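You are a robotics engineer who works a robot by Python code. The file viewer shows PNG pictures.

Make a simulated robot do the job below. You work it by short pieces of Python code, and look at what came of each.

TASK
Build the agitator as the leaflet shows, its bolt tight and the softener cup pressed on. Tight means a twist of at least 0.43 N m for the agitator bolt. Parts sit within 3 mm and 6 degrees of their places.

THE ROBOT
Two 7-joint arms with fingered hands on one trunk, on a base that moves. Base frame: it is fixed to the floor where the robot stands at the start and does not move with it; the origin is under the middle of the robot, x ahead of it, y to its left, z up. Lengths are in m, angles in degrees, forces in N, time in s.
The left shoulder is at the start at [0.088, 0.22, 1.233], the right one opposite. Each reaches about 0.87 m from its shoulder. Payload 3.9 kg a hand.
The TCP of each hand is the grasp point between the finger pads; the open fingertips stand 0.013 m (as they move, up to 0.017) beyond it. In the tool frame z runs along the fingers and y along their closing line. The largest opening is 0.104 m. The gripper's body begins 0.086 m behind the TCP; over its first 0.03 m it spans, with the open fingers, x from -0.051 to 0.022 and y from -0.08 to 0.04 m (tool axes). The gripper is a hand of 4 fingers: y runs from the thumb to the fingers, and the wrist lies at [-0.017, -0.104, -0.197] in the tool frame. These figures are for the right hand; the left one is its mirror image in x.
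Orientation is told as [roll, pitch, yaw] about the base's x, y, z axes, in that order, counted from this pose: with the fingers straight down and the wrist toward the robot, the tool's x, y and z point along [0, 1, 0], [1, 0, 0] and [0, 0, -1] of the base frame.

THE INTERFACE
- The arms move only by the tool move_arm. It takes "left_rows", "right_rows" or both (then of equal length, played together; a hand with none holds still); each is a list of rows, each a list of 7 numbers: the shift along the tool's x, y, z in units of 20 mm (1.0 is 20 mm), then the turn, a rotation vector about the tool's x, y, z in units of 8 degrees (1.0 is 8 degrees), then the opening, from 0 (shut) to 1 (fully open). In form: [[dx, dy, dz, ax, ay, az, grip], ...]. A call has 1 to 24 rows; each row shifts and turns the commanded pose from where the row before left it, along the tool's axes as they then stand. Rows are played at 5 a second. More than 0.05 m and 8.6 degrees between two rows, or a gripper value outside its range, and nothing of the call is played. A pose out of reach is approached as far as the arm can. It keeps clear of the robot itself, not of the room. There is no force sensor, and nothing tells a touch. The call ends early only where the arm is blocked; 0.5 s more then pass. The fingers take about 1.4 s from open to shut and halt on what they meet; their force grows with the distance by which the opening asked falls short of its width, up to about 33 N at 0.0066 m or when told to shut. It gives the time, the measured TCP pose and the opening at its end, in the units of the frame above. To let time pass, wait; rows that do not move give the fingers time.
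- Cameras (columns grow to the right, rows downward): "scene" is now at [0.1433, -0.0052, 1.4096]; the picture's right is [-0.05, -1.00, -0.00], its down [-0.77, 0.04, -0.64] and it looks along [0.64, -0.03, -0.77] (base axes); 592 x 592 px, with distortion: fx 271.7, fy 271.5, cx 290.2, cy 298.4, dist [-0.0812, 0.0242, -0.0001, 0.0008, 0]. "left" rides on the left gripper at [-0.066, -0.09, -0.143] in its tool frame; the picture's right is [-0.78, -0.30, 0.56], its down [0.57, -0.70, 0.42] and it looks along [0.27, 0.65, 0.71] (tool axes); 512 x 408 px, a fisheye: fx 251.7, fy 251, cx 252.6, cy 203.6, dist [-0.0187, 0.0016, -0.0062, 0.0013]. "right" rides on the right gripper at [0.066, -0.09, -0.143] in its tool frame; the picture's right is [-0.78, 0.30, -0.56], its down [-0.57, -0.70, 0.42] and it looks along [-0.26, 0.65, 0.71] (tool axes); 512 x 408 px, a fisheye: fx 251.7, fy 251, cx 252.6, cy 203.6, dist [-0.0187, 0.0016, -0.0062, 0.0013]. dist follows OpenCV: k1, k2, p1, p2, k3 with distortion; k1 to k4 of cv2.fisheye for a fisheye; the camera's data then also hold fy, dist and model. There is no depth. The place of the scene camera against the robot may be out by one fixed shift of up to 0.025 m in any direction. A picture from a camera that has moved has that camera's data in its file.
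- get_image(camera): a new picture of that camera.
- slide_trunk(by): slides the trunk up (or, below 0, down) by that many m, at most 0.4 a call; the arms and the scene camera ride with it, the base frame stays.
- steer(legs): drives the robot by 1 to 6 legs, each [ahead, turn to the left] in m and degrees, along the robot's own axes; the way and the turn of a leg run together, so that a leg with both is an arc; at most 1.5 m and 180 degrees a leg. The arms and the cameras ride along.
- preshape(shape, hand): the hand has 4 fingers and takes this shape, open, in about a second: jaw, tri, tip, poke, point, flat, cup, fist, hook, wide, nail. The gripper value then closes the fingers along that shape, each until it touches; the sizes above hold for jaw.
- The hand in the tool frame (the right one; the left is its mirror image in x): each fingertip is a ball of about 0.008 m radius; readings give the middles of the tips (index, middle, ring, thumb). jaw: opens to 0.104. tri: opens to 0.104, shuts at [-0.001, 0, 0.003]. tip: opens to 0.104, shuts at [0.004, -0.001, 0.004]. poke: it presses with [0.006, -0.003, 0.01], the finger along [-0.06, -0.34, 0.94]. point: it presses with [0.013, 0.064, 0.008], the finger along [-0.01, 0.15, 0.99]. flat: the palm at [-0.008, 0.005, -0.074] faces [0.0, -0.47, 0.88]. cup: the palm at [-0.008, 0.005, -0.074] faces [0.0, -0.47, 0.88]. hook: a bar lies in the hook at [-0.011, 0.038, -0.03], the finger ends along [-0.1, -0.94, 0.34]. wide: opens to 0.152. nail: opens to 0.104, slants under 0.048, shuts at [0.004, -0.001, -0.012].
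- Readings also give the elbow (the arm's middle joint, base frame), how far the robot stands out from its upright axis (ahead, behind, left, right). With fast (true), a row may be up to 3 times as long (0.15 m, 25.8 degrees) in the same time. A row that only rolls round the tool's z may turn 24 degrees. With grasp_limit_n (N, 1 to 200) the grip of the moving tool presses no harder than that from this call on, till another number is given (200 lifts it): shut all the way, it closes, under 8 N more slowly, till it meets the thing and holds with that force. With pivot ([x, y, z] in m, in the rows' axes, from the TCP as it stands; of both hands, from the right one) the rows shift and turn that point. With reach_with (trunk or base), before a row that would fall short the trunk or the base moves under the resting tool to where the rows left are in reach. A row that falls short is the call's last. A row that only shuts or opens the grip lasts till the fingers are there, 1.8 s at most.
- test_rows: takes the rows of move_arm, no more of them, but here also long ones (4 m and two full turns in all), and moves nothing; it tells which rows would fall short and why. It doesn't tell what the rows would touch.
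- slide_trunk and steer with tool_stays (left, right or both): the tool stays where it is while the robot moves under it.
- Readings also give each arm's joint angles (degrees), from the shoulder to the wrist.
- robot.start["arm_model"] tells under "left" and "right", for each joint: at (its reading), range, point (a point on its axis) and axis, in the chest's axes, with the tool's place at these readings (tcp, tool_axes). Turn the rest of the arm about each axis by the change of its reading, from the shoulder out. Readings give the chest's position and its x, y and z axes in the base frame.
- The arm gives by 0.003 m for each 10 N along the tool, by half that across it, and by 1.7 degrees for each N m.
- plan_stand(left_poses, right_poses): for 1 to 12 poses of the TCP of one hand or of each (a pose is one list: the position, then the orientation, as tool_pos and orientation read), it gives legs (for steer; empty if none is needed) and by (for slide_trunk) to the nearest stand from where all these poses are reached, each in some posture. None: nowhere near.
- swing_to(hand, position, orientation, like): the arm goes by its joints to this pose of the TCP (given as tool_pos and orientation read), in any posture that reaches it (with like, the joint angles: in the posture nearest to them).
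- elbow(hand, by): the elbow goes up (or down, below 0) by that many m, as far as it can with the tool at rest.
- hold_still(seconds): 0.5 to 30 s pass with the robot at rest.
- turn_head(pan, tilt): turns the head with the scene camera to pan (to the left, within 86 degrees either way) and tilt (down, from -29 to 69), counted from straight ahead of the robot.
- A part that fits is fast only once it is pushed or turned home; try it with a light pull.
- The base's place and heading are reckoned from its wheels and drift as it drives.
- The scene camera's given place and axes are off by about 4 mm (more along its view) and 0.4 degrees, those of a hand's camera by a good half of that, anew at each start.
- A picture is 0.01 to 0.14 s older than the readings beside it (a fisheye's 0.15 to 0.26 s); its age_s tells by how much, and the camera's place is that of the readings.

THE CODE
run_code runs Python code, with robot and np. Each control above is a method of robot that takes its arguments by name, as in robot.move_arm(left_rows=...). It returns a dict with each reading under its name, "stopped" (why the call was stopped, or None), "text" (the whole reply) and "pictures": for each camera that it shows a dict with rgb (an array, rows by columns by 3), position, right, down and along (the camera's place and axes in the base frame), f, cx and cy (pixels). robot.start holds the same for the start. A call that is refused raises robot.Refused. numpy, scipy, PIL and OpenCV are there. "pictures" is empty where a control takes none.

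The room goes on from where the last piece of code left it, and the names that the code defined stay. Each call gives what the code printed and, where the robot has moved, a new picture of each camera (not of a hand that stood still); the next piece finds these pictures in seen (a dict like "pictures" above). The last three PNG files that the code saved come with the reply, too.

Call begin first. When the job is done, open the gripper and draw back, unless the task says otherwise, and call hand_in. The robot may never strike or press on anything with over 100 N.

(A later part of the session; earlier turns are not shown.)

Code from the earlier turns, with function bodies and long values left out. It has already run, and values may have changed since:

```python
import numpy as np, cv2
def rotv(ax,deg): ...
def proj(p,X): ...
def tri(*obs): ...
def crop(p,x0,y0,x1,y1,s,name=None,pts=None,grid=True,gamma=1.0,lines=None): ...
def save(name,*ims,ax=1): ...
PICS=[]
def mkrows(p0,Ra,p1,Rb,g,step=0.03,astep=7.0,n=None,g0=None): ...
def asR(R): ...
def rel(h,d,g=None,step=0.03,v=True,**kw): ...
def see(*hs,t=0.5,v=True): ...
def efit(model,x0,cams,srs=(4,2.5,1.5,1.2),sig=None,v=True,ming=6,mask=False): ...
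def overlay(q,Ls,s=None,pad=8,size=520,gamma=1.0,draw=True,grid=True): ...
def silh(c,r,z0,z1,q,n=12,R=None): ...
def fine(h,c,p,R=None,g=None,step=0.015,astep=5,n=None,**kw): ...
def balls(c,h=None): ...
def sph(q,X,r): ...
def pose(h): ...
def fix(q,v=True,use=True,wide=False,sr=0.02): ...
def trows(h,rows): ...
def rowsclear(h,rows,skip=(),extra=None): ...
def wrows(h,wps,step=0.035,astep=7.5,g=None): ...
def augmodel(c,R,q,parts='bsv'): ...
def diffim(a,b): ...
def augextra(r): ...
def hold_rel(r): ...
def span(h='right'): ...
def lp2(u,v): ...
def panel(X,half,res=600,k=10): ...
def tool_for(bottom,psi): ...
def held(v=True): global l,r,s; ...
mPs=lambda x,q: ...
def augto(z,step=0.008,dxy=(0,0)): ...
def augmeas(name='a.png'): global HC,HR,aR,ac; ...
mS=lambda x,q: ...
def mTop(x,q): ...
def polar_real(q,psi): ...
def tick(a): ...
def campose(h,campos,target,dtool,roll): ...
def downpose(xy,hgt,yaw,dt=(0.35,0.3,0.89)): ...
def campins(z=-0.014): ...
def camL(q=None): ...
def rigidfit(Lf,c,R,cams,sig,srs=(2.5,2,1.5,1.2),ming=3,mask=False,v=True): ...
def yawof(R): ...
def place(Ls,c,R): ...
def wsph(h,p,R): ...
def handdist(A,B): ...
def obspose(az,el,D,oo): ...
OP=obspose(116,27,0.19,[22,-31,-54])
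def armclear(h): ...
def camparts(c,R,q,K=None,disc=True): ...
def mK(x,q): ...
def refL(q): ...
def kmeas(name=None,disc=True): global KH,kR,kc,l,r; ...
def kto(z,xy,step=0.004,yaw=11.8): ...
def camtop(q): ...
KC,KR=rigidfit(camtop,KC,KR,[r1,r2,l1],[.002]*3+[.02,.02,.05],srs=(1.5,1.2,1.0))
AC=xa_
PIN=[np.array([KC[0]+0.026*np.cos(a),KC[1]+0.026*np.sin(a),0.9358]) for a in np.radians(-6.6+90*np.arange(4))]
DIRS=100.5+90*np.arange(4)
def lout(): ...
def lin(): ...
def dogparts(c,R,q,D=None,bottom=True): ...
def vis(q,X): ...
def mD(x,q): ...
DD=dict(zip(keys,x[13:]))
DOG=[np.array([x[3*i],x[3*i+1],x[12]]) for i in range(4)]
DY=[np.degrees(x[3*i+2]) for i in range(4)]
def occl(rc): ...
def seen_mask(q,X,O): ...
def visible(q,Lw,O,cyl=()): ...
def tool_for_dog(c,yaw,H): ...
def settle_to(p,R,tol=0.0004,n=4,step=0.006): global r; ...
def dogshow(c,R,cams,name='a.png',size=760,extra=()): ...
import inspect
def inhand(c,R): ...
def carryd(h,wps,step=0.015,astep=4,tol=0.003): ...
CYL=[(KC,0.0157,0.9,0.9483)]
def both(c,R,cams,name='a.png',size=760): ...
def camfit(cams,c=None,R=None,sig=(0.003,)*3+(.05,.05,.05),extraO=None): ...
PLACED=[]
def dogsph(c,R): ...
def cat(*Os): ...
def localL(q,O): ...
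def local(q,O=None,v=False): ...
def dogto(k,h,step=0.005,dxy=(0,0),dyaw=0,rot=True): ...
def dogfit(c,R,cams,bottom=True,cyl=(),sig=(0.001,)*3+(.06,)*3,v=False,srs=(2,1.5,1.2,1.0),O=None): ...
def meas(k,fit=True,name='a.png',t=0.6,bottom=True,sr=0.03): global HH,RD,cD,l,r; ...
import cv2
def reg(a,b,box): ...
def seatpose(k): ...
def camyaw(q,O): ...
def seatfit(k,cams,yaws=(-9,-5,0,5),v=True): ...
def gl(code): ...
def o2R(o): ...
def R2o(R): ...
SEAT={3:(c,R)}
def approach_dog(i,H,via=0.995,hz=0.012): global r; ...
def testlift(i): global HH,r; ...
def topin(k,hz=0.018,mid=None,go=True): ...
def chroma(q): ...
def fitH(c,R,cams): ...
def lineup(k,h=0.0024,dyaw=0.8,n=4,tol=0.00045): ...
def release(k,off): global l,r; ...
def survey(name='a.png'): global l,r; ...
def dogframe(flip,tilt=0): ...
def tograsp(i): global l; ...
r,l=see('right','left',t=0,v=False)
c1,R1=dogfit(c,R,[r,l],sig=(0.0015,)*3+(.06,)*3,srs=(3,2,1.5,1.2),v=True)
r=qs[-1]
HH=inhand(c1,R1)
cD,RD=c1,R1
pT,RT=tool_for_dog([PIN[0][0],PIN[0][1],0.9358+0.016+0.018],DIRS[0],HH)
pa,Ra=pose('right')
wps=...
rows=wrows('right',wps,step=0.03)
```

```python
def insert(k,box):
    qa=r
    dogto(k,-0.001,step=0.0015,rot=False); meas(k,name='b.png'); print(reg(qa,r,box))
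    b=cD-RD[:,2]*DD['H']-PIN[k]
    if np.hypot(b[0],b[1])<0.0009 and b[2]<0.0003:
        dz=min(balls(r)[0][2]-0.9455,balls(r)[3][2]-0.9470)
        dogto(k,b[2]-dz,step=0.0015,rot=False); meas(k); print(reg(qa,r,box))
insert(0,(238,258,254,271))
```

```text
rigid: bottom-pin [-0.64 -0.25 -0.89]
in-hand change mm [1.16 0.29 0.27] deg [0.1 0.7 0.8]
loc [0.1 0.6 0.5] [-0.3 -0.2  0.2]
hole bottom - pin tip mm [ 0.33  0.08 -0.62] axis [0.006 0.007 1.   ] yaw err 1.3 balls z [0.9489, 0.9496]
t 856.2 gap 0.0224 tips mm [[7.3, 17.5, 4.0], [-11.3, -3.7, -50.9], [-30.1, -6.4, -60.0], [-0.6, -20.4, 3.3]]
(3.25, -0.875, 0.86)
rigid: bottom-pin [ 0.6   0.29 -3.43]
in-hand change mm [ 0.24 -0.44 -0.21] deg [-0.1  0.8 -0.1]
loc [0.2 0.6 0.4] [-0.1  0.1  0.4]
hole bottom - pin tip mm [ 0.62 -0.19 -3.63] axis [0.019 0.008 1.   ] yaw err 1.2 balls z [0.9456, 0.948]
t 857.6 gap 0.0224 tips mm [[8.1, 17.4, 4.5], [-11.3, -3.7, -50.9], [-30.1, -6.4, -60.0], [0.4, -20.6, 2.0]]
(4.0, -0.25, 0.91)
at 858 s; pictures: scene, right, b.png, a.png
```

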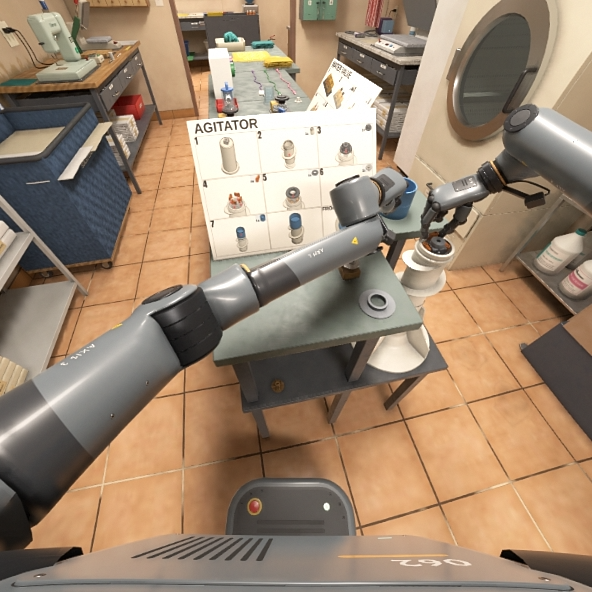

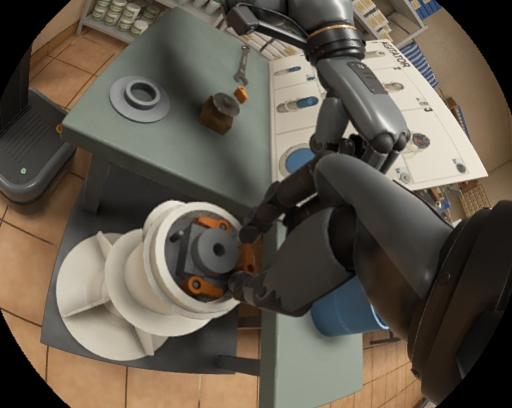

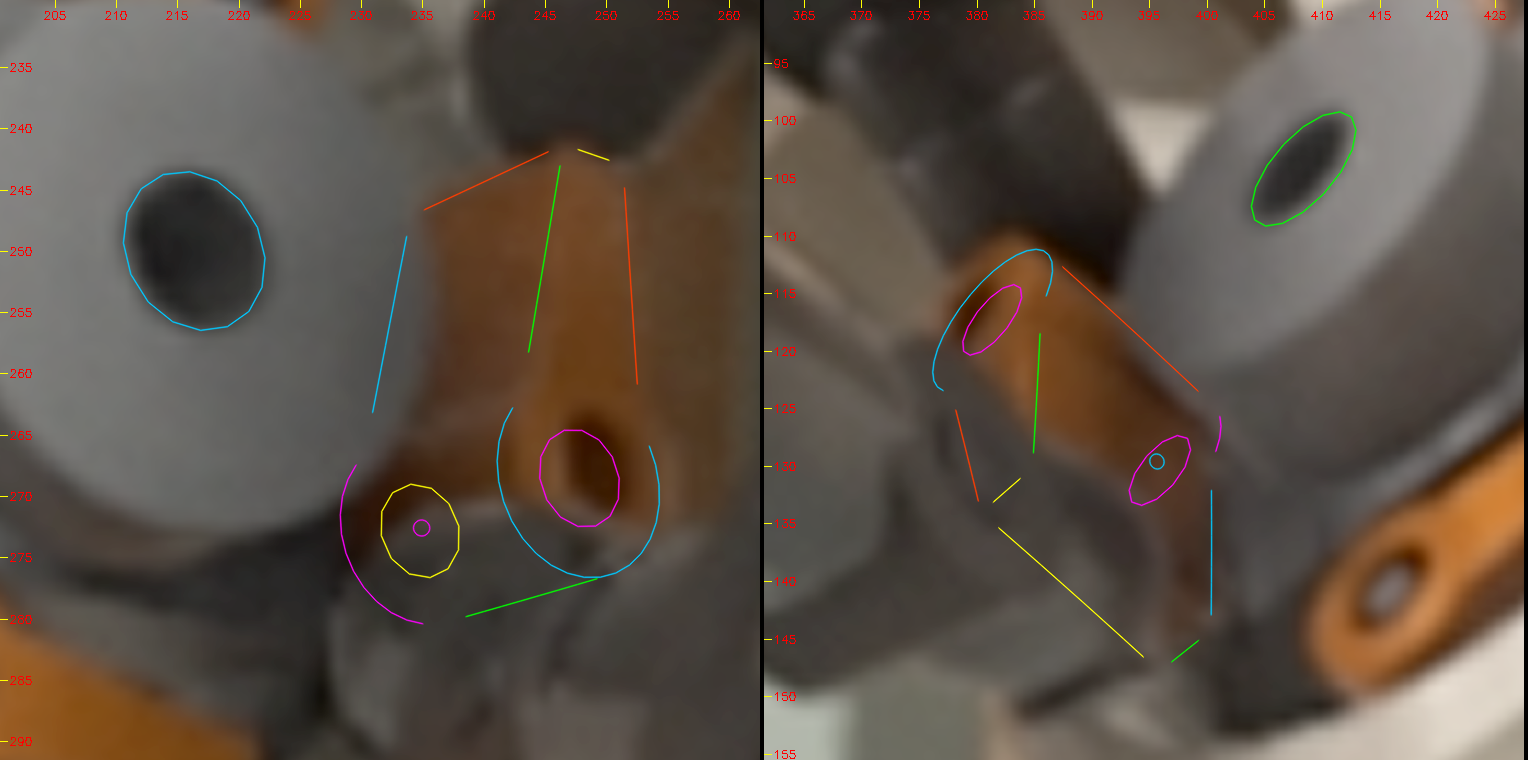

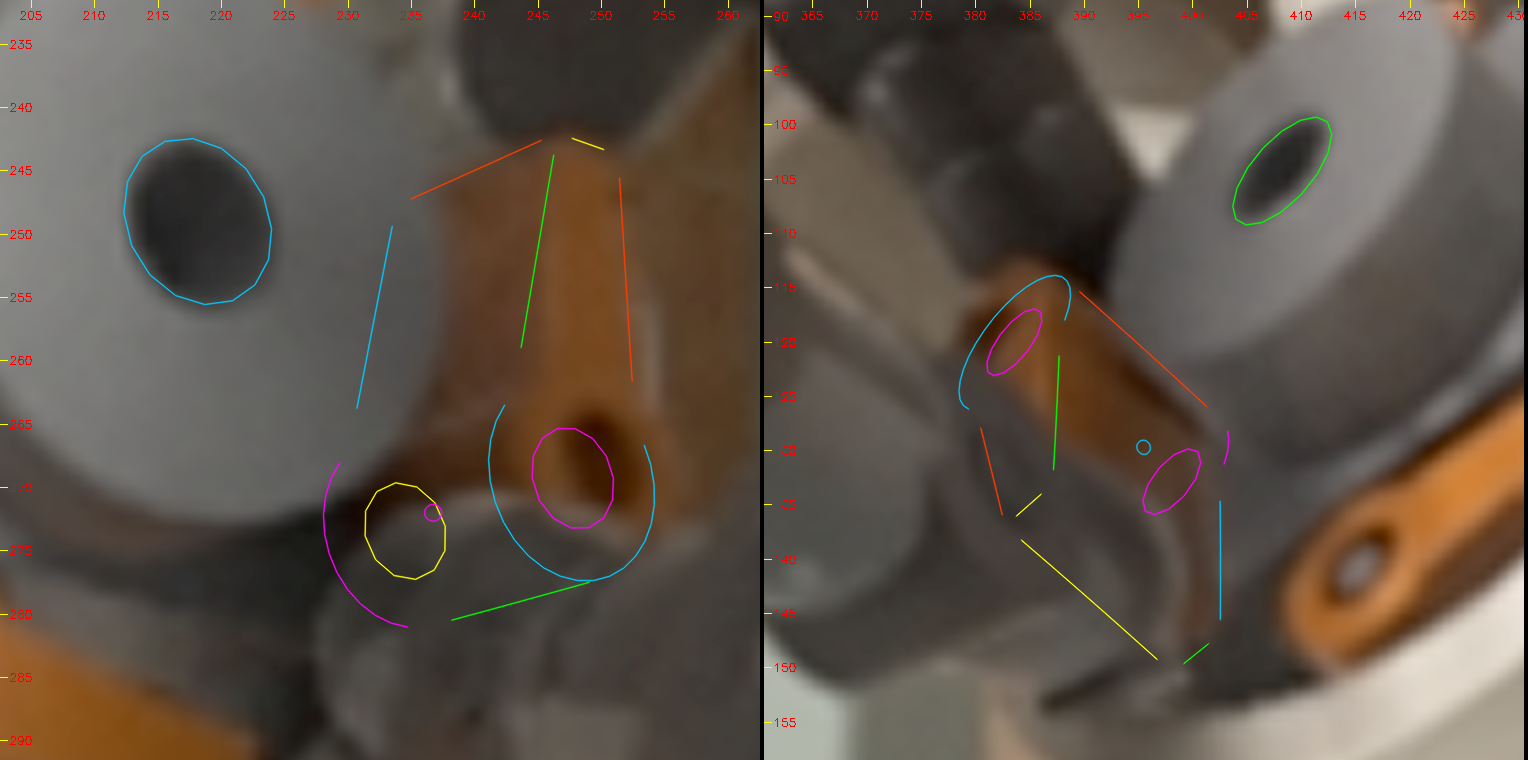

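```python
def orange(q):
    im=q['rgb'].astype(np.float32); return (im[...,0]-im[...,2])
save('a.png',*[crop(q,222,232,262,284,10,grid=False,gamma=0.5) for q in (PICS[-6],PICS[-4],PICS[-2])])
save('b.png',*[crop(q,368,102,410,154,10,grid=False,gamma=0.5) for q in (PICS[-5],PICS[-3],PICS[-1])])
s=see('scene',t=0,v=False); save('c.png',crop(s,415,215,465,262,16,gamma=0.6))
print([q['cam'] for q in PICS[-7:]])
```

```text
['right', 'left', 'right', 'left', 'right', 'left', 'scene']
at 858 s; pictures: a.png, b.png, c.png
```

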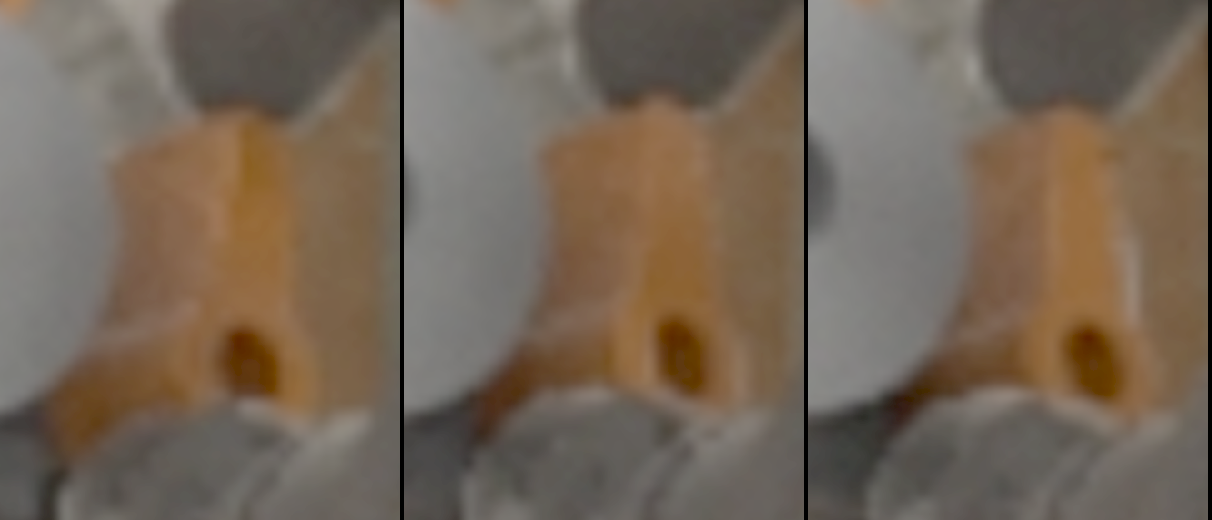

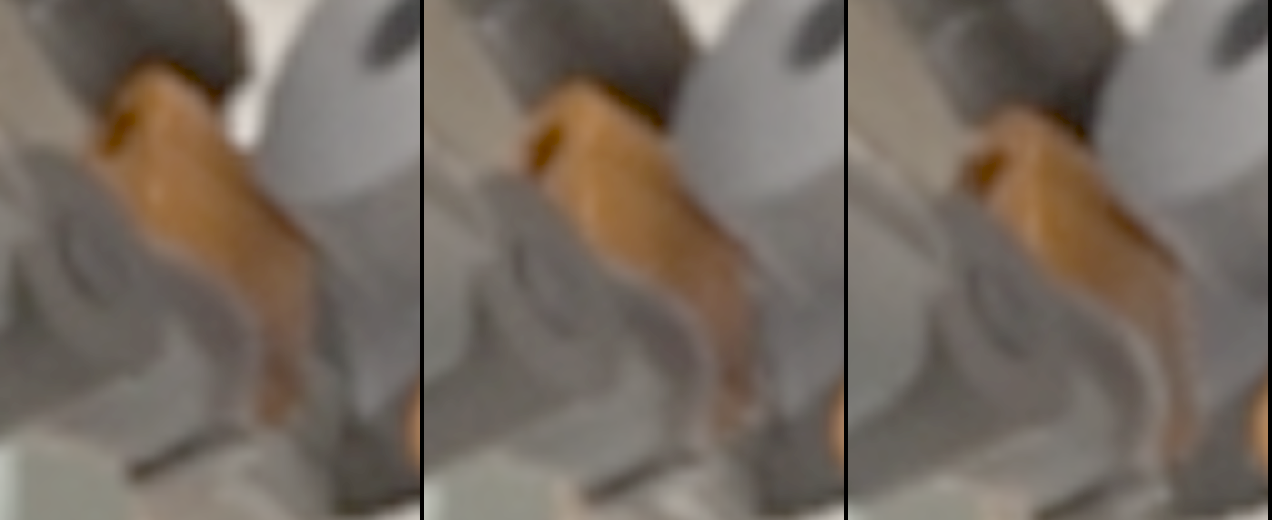

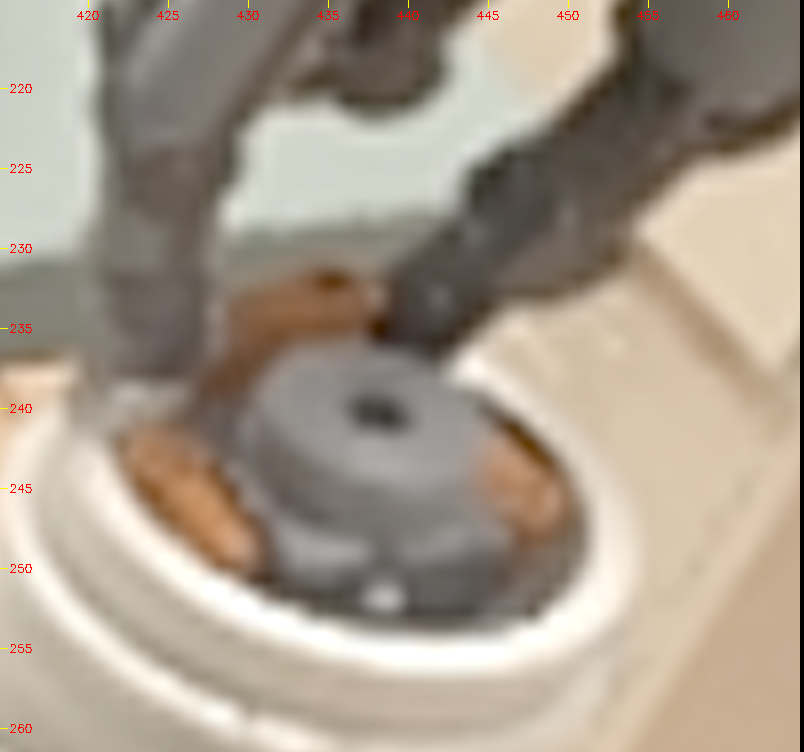

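```python
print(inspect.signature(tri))
def hole(q,uv,rad=3.2):
    g=cv2.GaussianBlur(q['rgb'][...,0].astype(np.float32),(0,0),0.6); u,v=uv
    for it in range(4):
        ys,xs=np.mgrid[int(v)-6:int(v)+7,int(u)-6:int(u)+7]; w=g[ys,xs]; m=np.hypot(xs-u,ys-v)<rad; ww=np.clip(np.percentile(w[m],70)-w,0,None)*m
        u,v=(ww*xs).sum()/ww.sum(),(ww*ys).sum()/ww.sum()
    return np.array([u,v])
n0=len(PICS)-7
for j,(ur,ul) in enumerate([((246.5,267.7),(379.7,114.8)),((249.4,267.2),(379.7,116.5)),((249.9,267.8),(381.2,118.5))]):
    a,b=fix(PICS[n0+2*j],False),fix(PICS[n0+2*j+1],False); O=cat(occl(a),dogsph(cD,RD),*[dogsph(*d) for d in PLACED]); a,b=local(a,O),local(b,O)
    X=tri([(a,ur),(b,ul)]); X=X[0] if isinstance(X,tuple) else X
    print(hole(a,ur).round(2),hole(b,ul,2.2).round(2),'hole top - pin tip',((X-PIN[0])*1000).round(2),'tool',((a['tp']-PIN[0])*1000).round(2),'reproj',np.array(proj(a,X)).round(1),np.array(proj(b,X)).round(1))
# pose with the hole held at the triangulated place
best=[]
for roll in (-12,-8,-4,0,4,8,12):
    R=rotv([0,0,1],DIRS[0]+5)@rotv([1,0,0],roll); best.append(R)
save('a.png',*[overlay(r,place(dogparts(X,R,r),X,R),size=390,gamma=0.5,pad=4) for R in best[2:6]])
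save('b.png',*[overlay(l,place(dogparts(X,R,l),X,R),size=390,gamma=0.5,pad=4) for R in best[2:6]])
```

```text
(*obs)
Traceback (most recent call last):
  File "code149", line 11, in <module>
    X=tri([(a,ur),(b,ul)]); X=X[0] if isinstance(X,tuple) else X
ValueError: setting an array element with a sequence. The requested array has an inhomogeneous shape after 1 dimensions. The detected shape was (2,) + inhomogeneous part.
at 858 s; pictures: none, as the robot has not moved
```

```python
for j,(ur,ul) in enumerate([((246.5,267.7),(379.7,114.8)),((249.4,267.2),(379.7,116.5)),((249.9,267.8),(381.2,118.5))]):
    a,b=fix(PICS[n0+2*j],False),fix(PICS[n0+2*j+1],False); O=cat(occl(a),dogsph(cD,RD),*[dogsph(*d) for d in PLACED]); a,b=local(a,O),local(b,O)
    try: X=tri((a,*ur),(b,*ul))
    except Exception as e: X=tri((a,ur),(b,ul))
    X=X[0] if isinstance(X,tuple) else X
    print(hole(a,ur).round(2),hole(b,ul,2.2).round(2),'hole top - pin tip',((X-PIN[0])*1000).round(2),'tool',((a['tp']-PIN[0])*1000).round(2),'reproj',np.array(proj(a,X)).round(1),np.array(proj(b,X)).round(1))
best=[rotv([0,0,1],DIRS[0]+5)@rotv([1,0,0],roll) for roll in (-4,2,8,14)]
save('a.png',*[overlay(r,place(dogparts(X,R,r),X,R),size=390,gamma=0.5,pad=4) for R in best])
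save('b.png',*[overlay(l,place(dogparts(X,R,l),X,R),size=390,gamma=0.5,pad=4) for R in best])
```

```text
[246.04 268.17] [378.2  111.96] hole top - pin tip [-0.35  0.46 17.93] tool [ 0.99  9.54 19.96] reproj [246.3 267.7] [379.5 114.8]
[249.35 267.44] [379.37 116.82] hole top - pin tip [ 0.43  0.89 16.97] tool [ 0.34  9.29 17.41] reproj [249.4 267.2] [379.7 116.5]
[249.94 267.59] [380.67 119.36] hole top - pin tip [ 0.9   0.54 14.75] tool [ 0.6   9.46 14.65] reproj [250.  267.8] [381.3 118.5]
at 858 s; pictures: a.png, b.png
```

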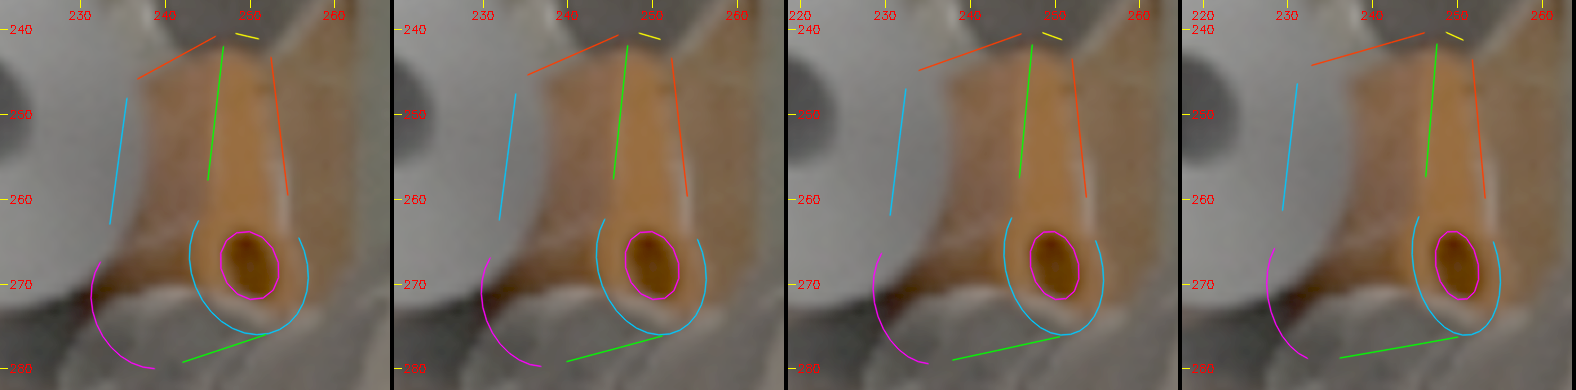

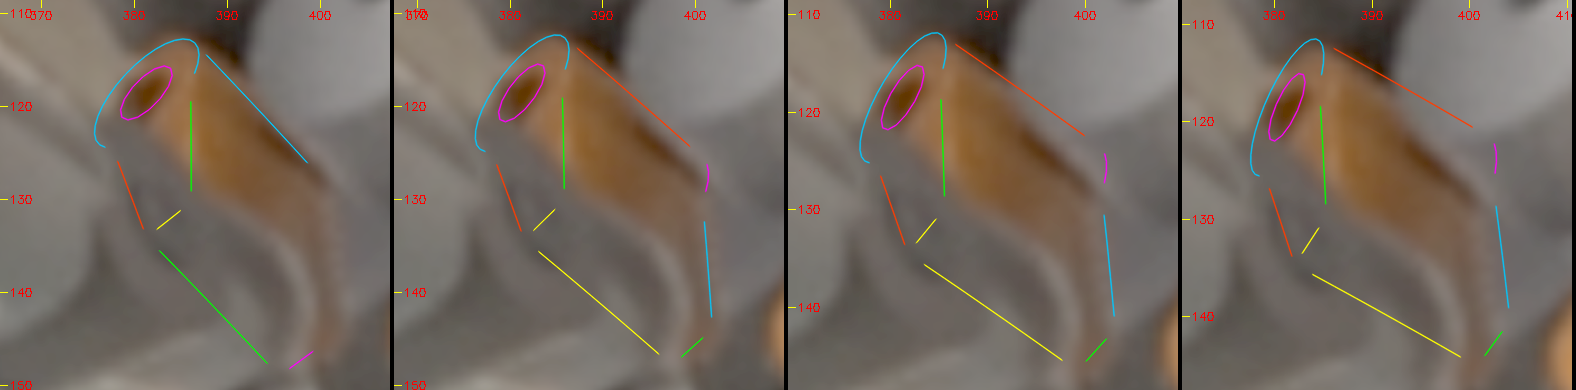

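```python
O=cat(occl(r),*[dogsph(*d) for d in PLACED])
res=[]
for ya,pi in ((5,0),(1,4),(-2,7),(3,3)):
    R=rotv([0,0,1],DIRS[0]+ya)@rotv([0,1,0],pi)
    c1,R1=dogfit(X,R,[r,l],sig=(0.0004,)*3+(.07,)*3,cyl=CYL,O=O,v=True); res.append((c1,R1))
    print(((c1-R1[:,2]*DD['H']-PIN[0])*1000).round(2),R1[:,2].round(3),np.degrees(np.arctan2(R1[1,0],R1[0,0]))-DIRS[0])
save('a.png',*[overlay(r,place(dogparts(c,R,r),c,R),size=390,gamma=0.5,pad=4) for c,R in res])
save('b.png',*[overlay(l,place(dogparts(c,R,l),c,R),size=390,gamma=0.5,pad=4) for c,R in res])
```

```text
fit [ 0.5754 -0.3385  0.9502 -0.0887  0.0188 -0.0143] sd*1000 [ 0.15  0.2   0.14 24.37 26.65 19.1 ] n 65 / 85 med 0.23
[ 0.75 -0.95 -1.5 ] [0.019 0.088 0.996] 4.276703831670076
fit [ 0.5754 -0.3384  0.9502 -0.0487  0.055   0.0383] sd*1000 [ 0.13  0.19  0.14 20.51 19.06 19.07] n 74 / 93 med 0.23
[ 0.48 -1.31 -1.5 ] [0.037 0.117 0.992] 3.517547961096966
fit [ 0.5754 -0.3384  0.9503 -0.0344  0.0575  0.0575] sd*1000 [ 0.14  0.19  0.16 20.85 21.16 21.11] n 71 / 92 med 0.25
[ 0.53 -1.88 -1.28] [0.031 0.155 0.987] 1.7809103862622209
fit [ 0.5754 -0.3385  0.9502 -0.0679  0.0489  0.0062] sd*1000 [ 0.14  0.19  0.15 23.15 20.28 21.82] n 71 / 92 med 0.25
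[ 0.49 -1.37 -1.46] [0.036 0.119 0.992] 3.644368212858737
at 858 s; pictures: a.png, b.png
```

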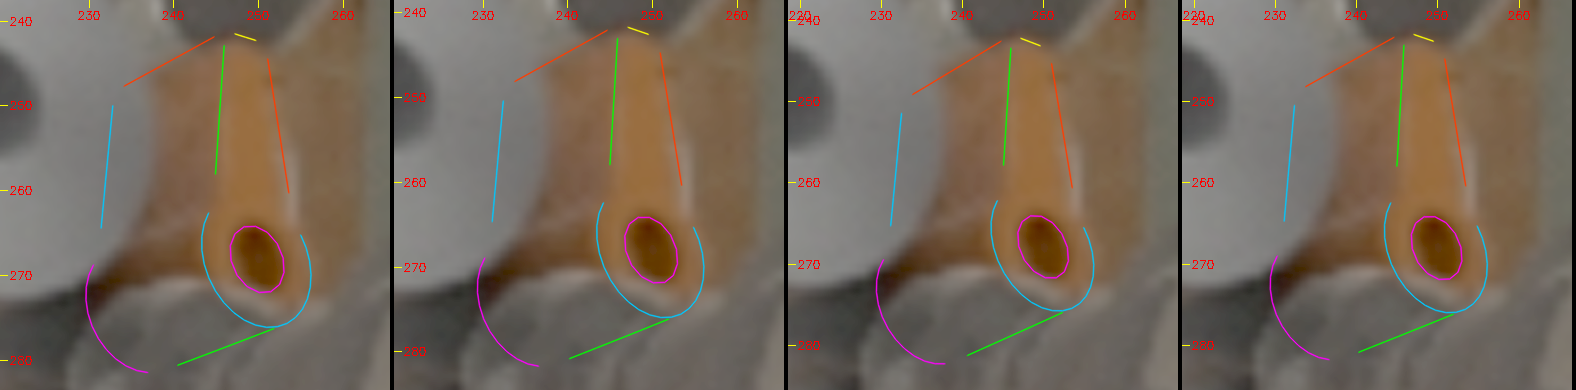

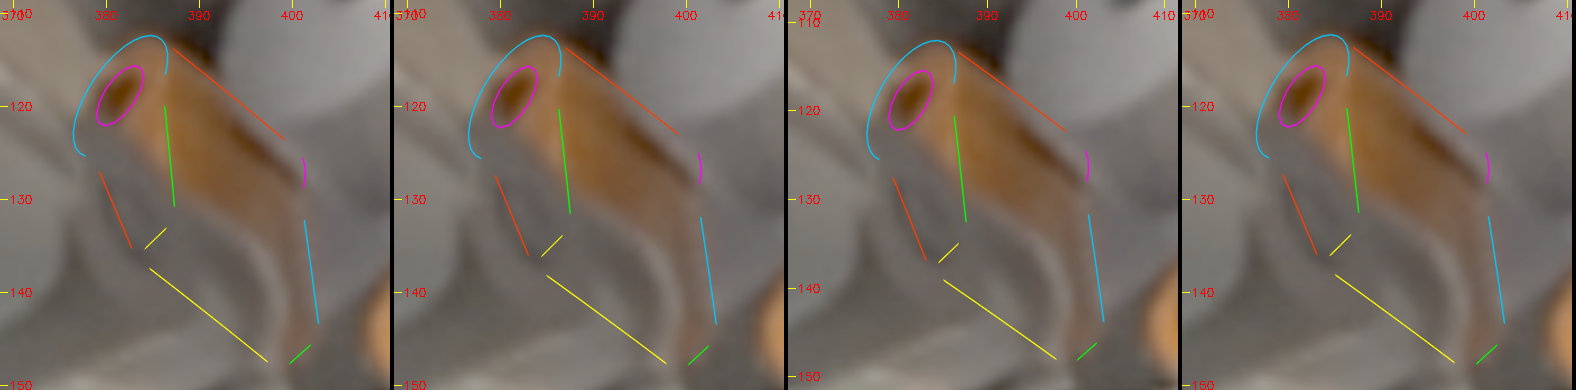

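```python
cD,RD=res[0]; HH=inhand(cD,RD)
dogto(0,-0.0017,step=0.001,dxy=(0.0002,-0.0002),dyaw=0.5); meas(0)
print(hole(r,(249.9,267.6)))
save('b.png',crop(r,222,232,262,284,12,grid=False,gamma=0.5),crop(l,368,102,410,154,12,grid=False,gamma=0.5))
```

```text
rigid: bottom-pin [-0.16  0.28 -0.55]
in-hand change mm [ 0.15 -0.16  0.07] deg [-0.5 -0.1 -0.4]
loc [0.1 0.4 0.3] [-0.2  0.3  0.8]
hole bottom - pin tip mm [ 0.01 -0.02 -0.48] axis [0.001 0.002 1.   ] yaw err 0.2 balls z [0.9491, 0.9479]
t 859.4 gap 0.0224 tips mm [[8.1, 17.4, 4.5], [-11.3, -3.7, -50.9], [-30.1, -6.4, -60.0], [0.4, -20.6, 2.0]]
[250.104  268.1468]
at 859 s; pictures: scene, right, a.png, b.png
```

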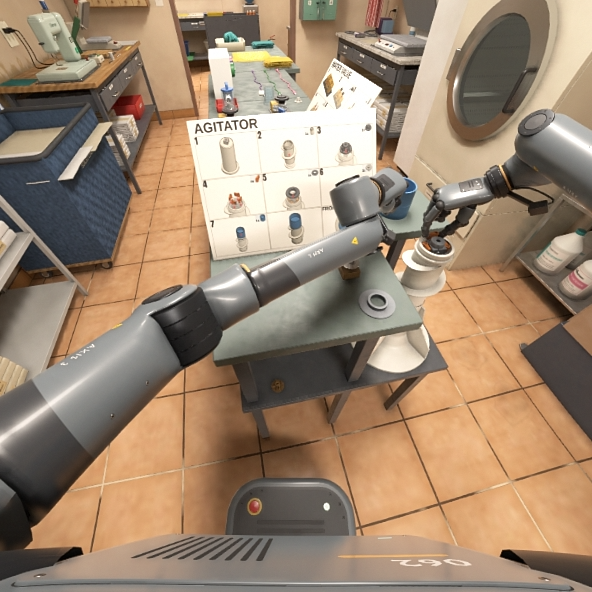

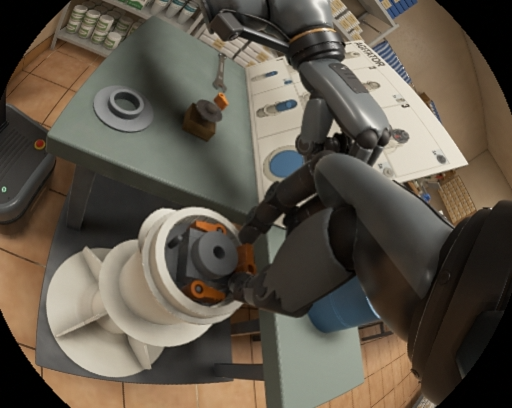

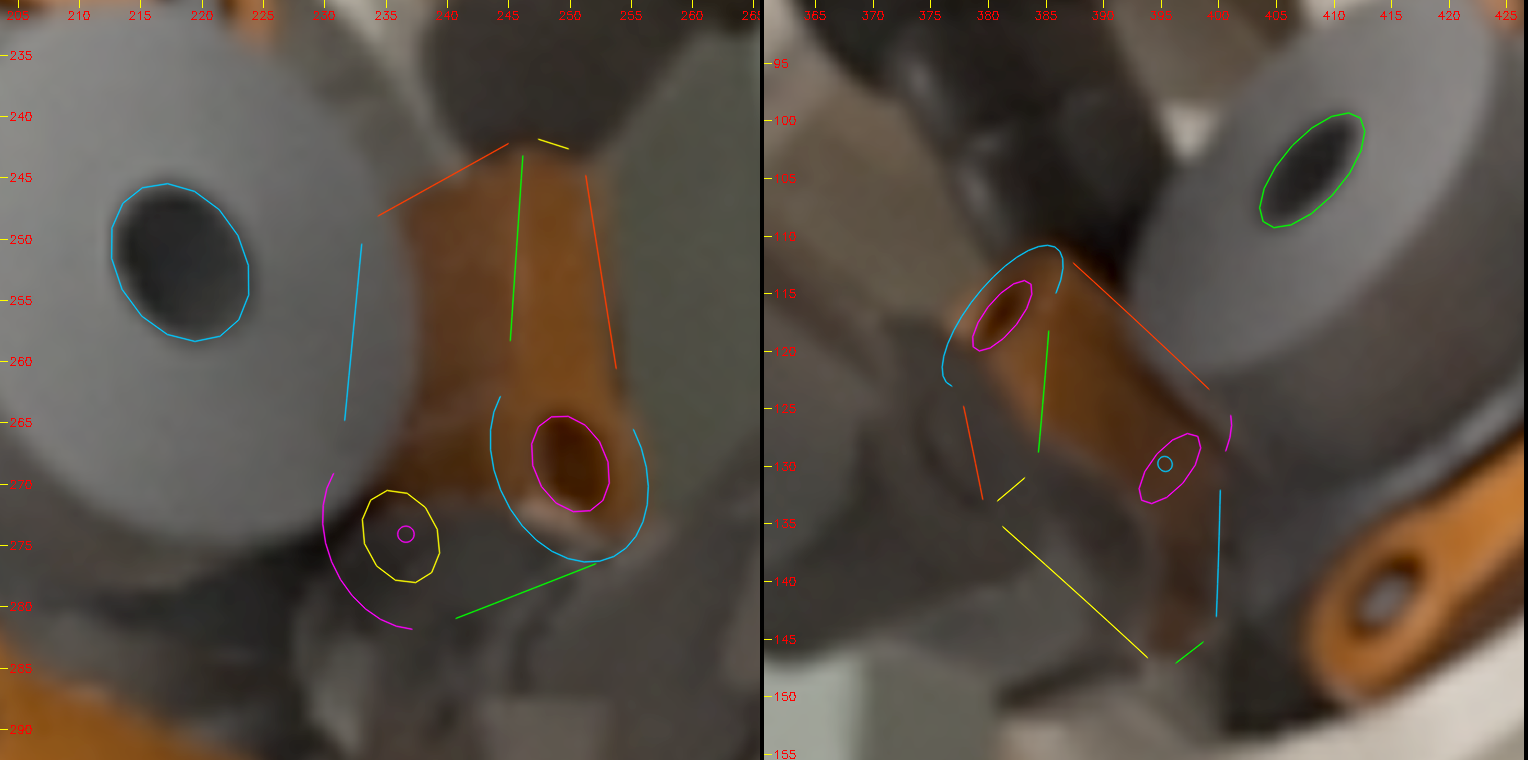

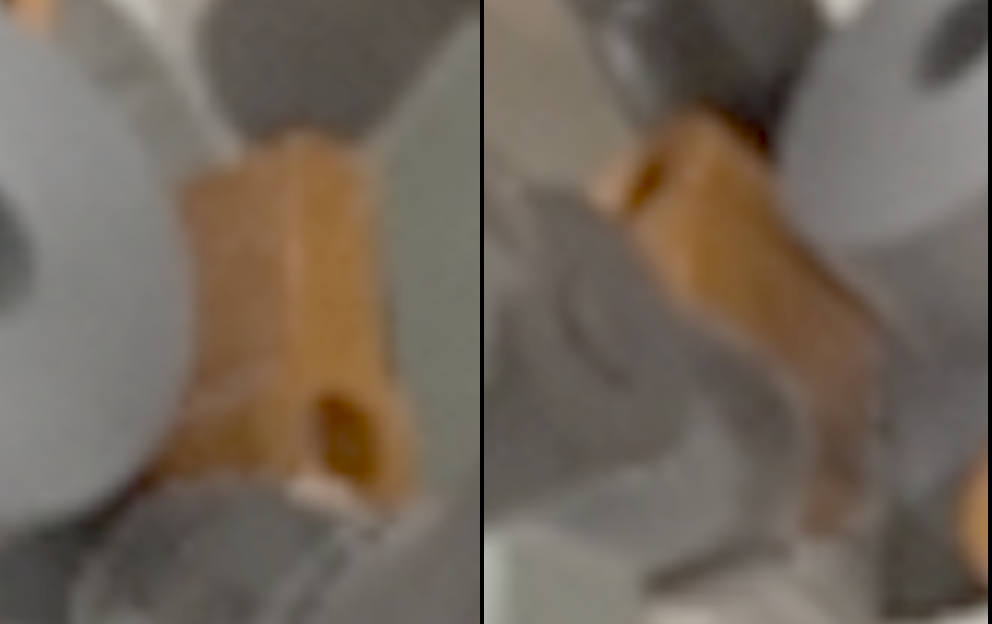

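```python
fine('right',r,r['tp']+[0.0001,0,-0.0017],step=0.001); meas(0); print(hole(r,(249.9,267.6)))
```

```text
rigid: bottom-pin [ 0.55 -0.43 -2.69]
in-hand change mm [ 0.01 -0.05  0.11] deg [ 0.1  0.3 -0.1]
loc [0.2 0.5 0.5] [-0.2  0.4  0.8]
hole bottom - pin tip mm [ 0.48 -0.47 -2.58] axis [0.006 0.002 1.   ] yaw err 0.1 balls z [0.9469, 0.9457]
t 860.7 gap 0.0224 tips mm [[8.1, 17.4, 4.5], [-11.3, -3.7, -50.9], [-30.1, -6.4, -60.0], [0.4, -20.6, 2.0]]
[250.1223 268.1417]
at 861 s; pictures: scene, a.png
```

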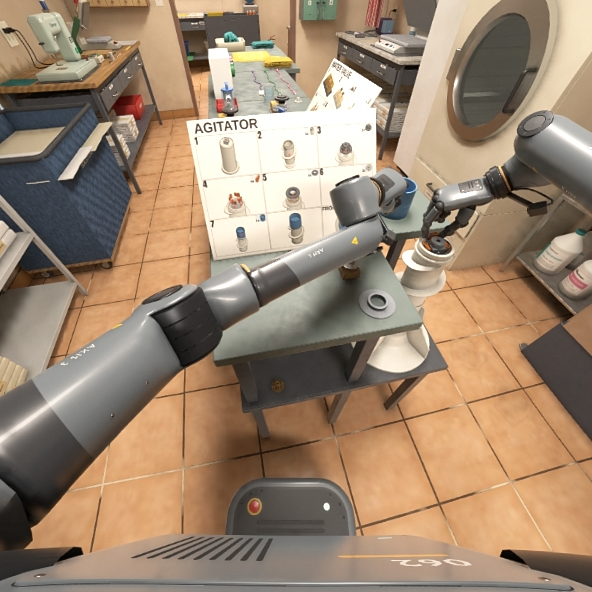

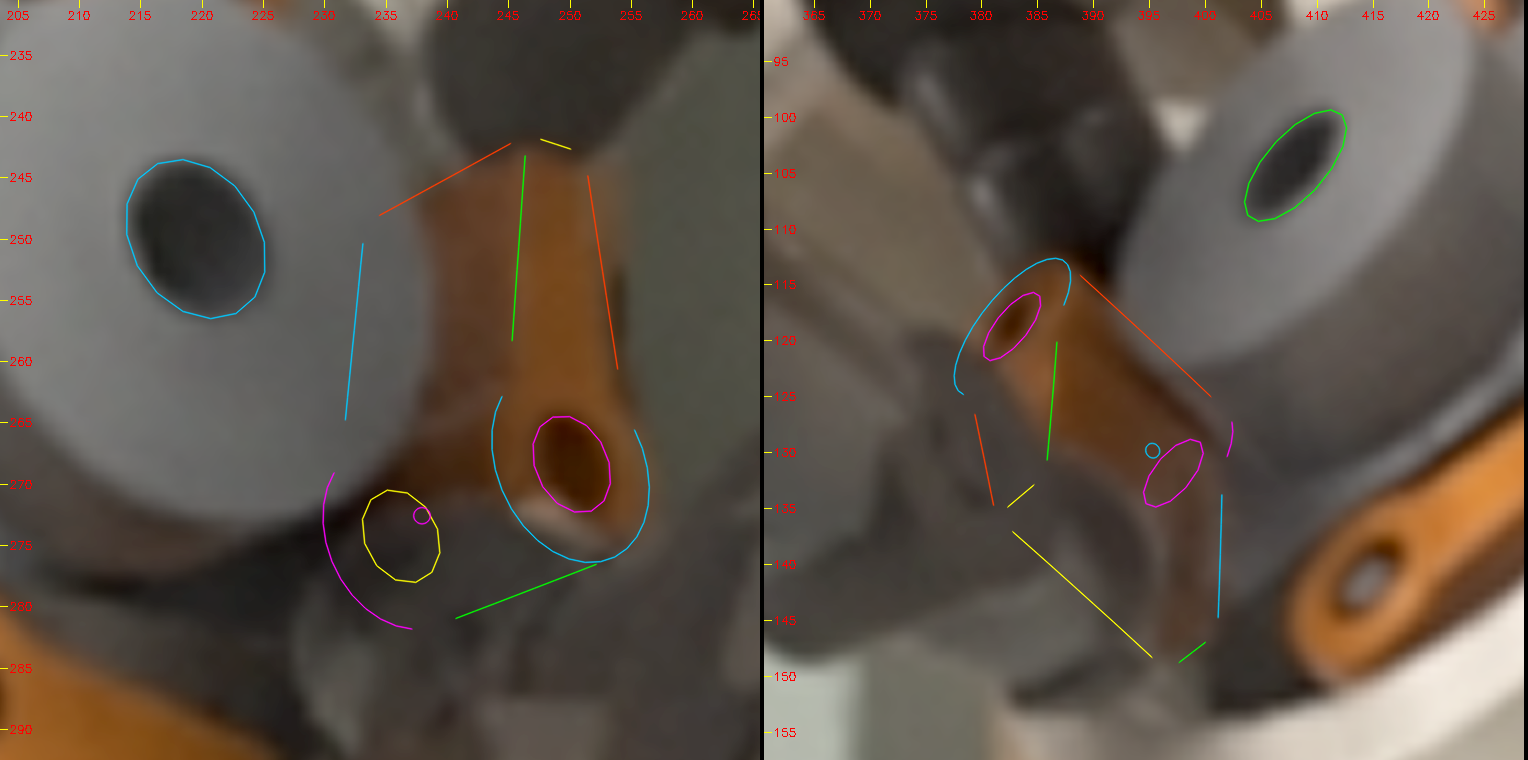

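```python
release(0,[0.03,0.0,0.015])
```

```text
right gap 0.0292 tips [[0.009, 0.0219, 0.0058], [-0.0113, -0.0037, -0.0509], [-0.0308, -0.0071, -0.0593], [0.0, -0.0241, 0.0027]]
right pos [ 0.6044 -0.3332  0.9773] ori [-5.  -6.6 79.8] gap 0.0317 q [71.3, 57.0, -53.1, 46.7, 121.3, -82.4, -78.9] elb [ 0.234 -0.395  1.166] t 864.8
loc [ 0.2  0.7 -0.1] [-0.1  0.2  0.5] cam yaw 9.7 9.4
dog on pin 3 top centre - nominal mm [-0.09 -0.08  0.13] coarse -6 yaw err -5.8
dog on pin 1 top centre - nominal mm [-0.11  0.25  1.54] coarse 6 yaw err 8.1
dog on pin 0 top centre - nominal mm [ 0.46 -0.68 -0.21] coarse 0 yaw err 0.8
at 865 s; pictures: scene, right, a.png
```

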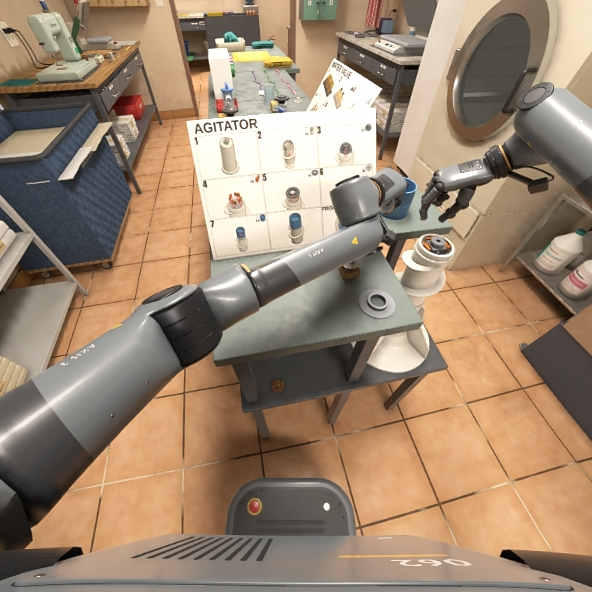

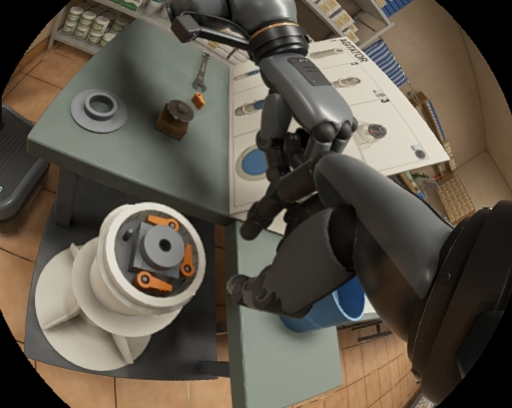

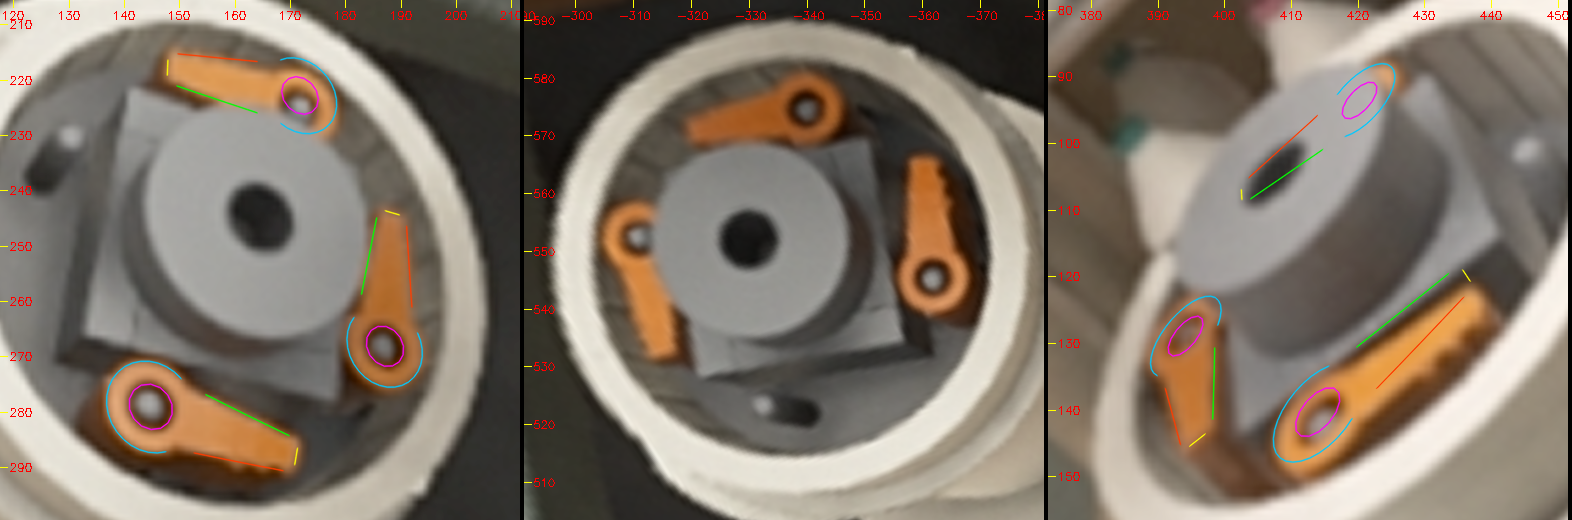

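```python
def recam(cams,v=True):
    """update KC(xy), KR, AC(xy), PIN, DIRS from cameras fixed on landmarks+local"""
    global KC,KR,AC,PIN,DIRS,CYL
    O=cat(occl(r),*[dogsph(*d) for d in SEAT.values()]); LK={}; LA={}
    for q in cams:
        Lw=localL(q,O); LK[id(q)]=[X-KC for X in Lw if np.hypot(*(X[0]-KC)[:2])<0.03]; LA[id(q)]=[X for X in Lw if np.hypot(*(X[0]-KC)[:2])>=0.03]
    x=efit(lambda x,q:[X@rotv([0,0,1],np.degrees(x[2])).T+KC+[x[0],x[1],0] for X in LK[id(q)]]+[X+[x[3],x[4],0] for X in LA[id(q)]],[0]*5,cams,srs=(2.5,2,1.5,1.2),sig=(0.001,0.001,0.05,0.001,0.001),v=False,ming=4)
    Rz=rotv([0,0,1],np.degrees(x[2])); K2=KC+[x[0],x[1],0]
    PIN=[K2+Rz@(p_-KC) for p_ in PIN]; DIRS=DIRS+np.degrees(x[2]); KR=Rz@KR; KC=K2; AC=AC+[x[3],x[4],0]; CYL=[(KC,0.0157,0.9,0.9483)]
    if v: print('cam shift mm',(x[:2]*1000).round(2),'turn %.2f'%np.degrees(x[2]),'rim shift',(x[3:]*1000).round(2),'cam yaw %.1f'%np.degrees(np.arctan2(KR[1,0],KR[0,0])),'DIRS0 %.1f'%DIRS[0])
recam([r,l]); O=cat(occl(r),*[dogsph(*d) for d in SEAT.values()]); r,l=local(r,O),local(l,O); recam([r,l])
for k in list(SEAT): SEAT[k]=seatfit(k,[r,l] if k!=3 else [r])
PLACED[:]=list(SEAT.values())
Ls=lambda q:sum([place(dogparts(c,R,q,bottom=False)[:5],c,R) for c,R in SEAT.values()],[])+localL(q,O)+silh(PIN[2],0.0025,0.922,0.934,q,5)+[sph(q,PIN[2],0.0004)]
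save('a.png',*[overlay(q,Ls(q),size=780,gamma=0.8,pad=3) for q in (r,l)])
```

```text
cam shift mm [ 0.26 -0.23] turn -1.88 rim shift [-0.09  0.06] cam yaw 10.1 DIRS0 98.6
cam shift mm [ 0.02 -0.01] turn -0.18 rim shift [-0.01  0.01] cam yaw 9.9 DIRS0 98.4
dog on pin 3 top centre - nominal mm [ 0.31 -0.24  1.07] coarse -5 yaw err -3.8
dog on pin 1 top centre - nominal mm [-0.34 -0.19 -0.06] coarse 4 yaw err 3.1
dog on pin 0 top centre - nominal mm [0.18 0.2  0.19] coarse 2 yaw err 3.1
at 865 s; pictures: a.png
```

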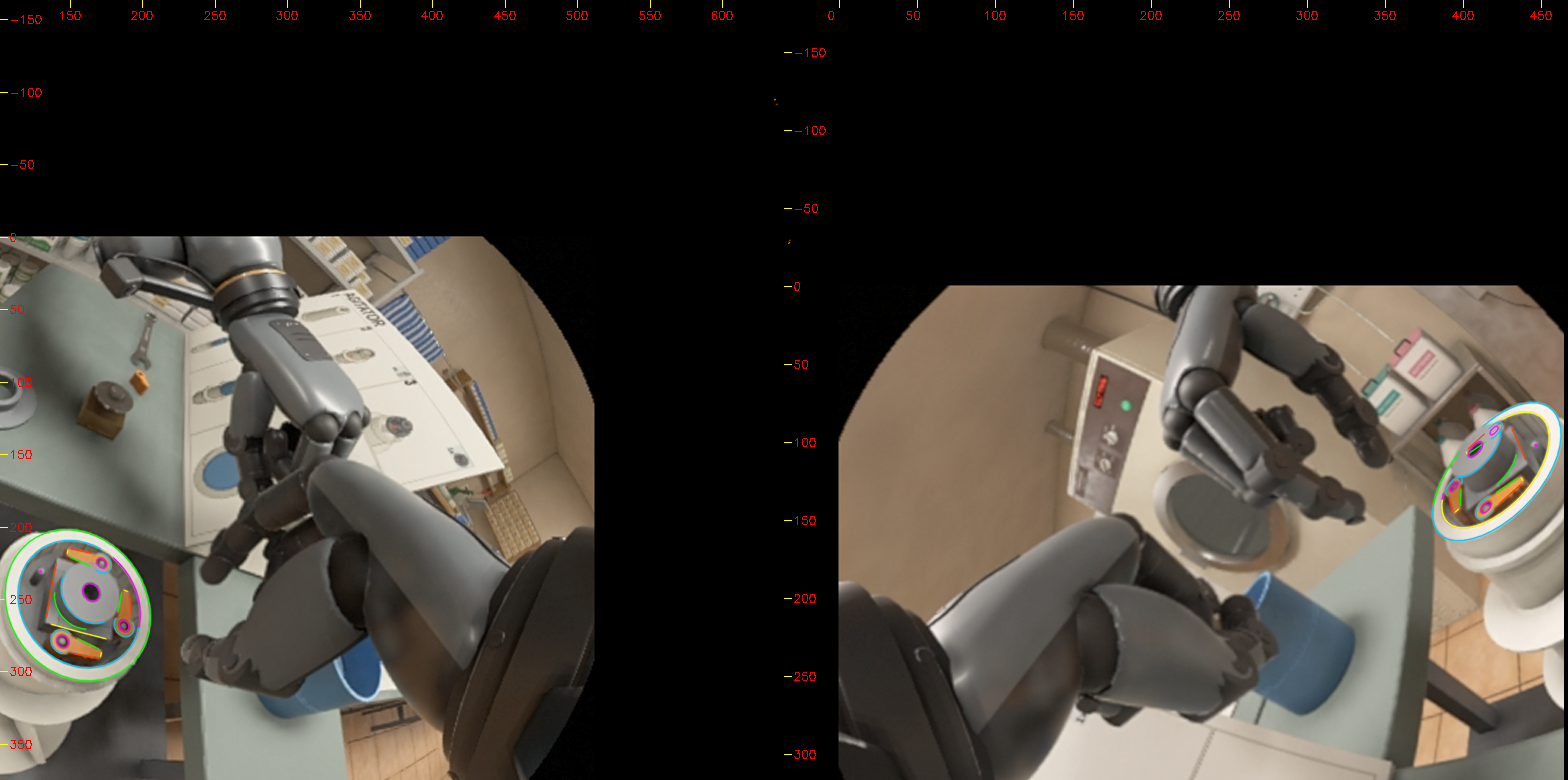

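```python
Ls=lambda q:sum([place(dogparts(c,R,q,bottom=False)[:5],c,R) for c,R in SEAT.values()],[])+localL(q,O)+[sph(q,PIN[2],0.0004)]
save('a.png',*[overlay(q,Ls(q),size=780,gamma=0.8,pad=3) for q in (r,l)])
rel('right',[-0.02,-0.01,0.015],step=0.02); lout()
DEPTH=0.0014; DH=dogframe(1); gp,gR=tool_for_dog(DOG[0],DY[0],DH); print(gp,R2o(gR))
pa,Ra=pose('right')
wps=[([pa[0],pa[1],0.998],Ra),([0.52,-0.2,0.998],o2R([-2,-3,95])),([gp[0]-0.005,gp[1]-0.01,0.99],gR),(gp+[0,0,0.04],gR)]
rows=wrows('right',wps,g=0.30); print(rowsclear('right',rows)); trows('right',rows+mkrows(wps[-1][0],gR,gp,gR,0.3,0.03,7))
print(handdist(wsph('left',*pose('left')),wsph('right',wps[2][0],gR)))
```

```text
right pos [ 0.5839 -0.3422  0.992 ] ori [-5.1 -6.6 79.9] gap 0.0317 q [69.0, 63.6, -52.6, 55.8, 123.6, -81.5, -76.1] elb [ 0.212 -0.419  1.174] t 866.2
left pos [0.4692 0.0993 1.0321] ori [ -0.1 -10.1 -34.8] gap 0.0 q [37.5, 54.7, -27.2, 128.9, 54.5, -73.3, 28.8] elb [0.163 0.433 1.048] t 869.5
[ 0.5299 -0.0422  0.8987] [  0.3928  -1.9835 126.8554]
{'boss': 0.036, 'post': 0.049, 'bolt': 0.05, 'table': 0.043}
15 every row is in reach
0.08677061642652217
at 869 s; pictures: scene, right, left, a.png
```

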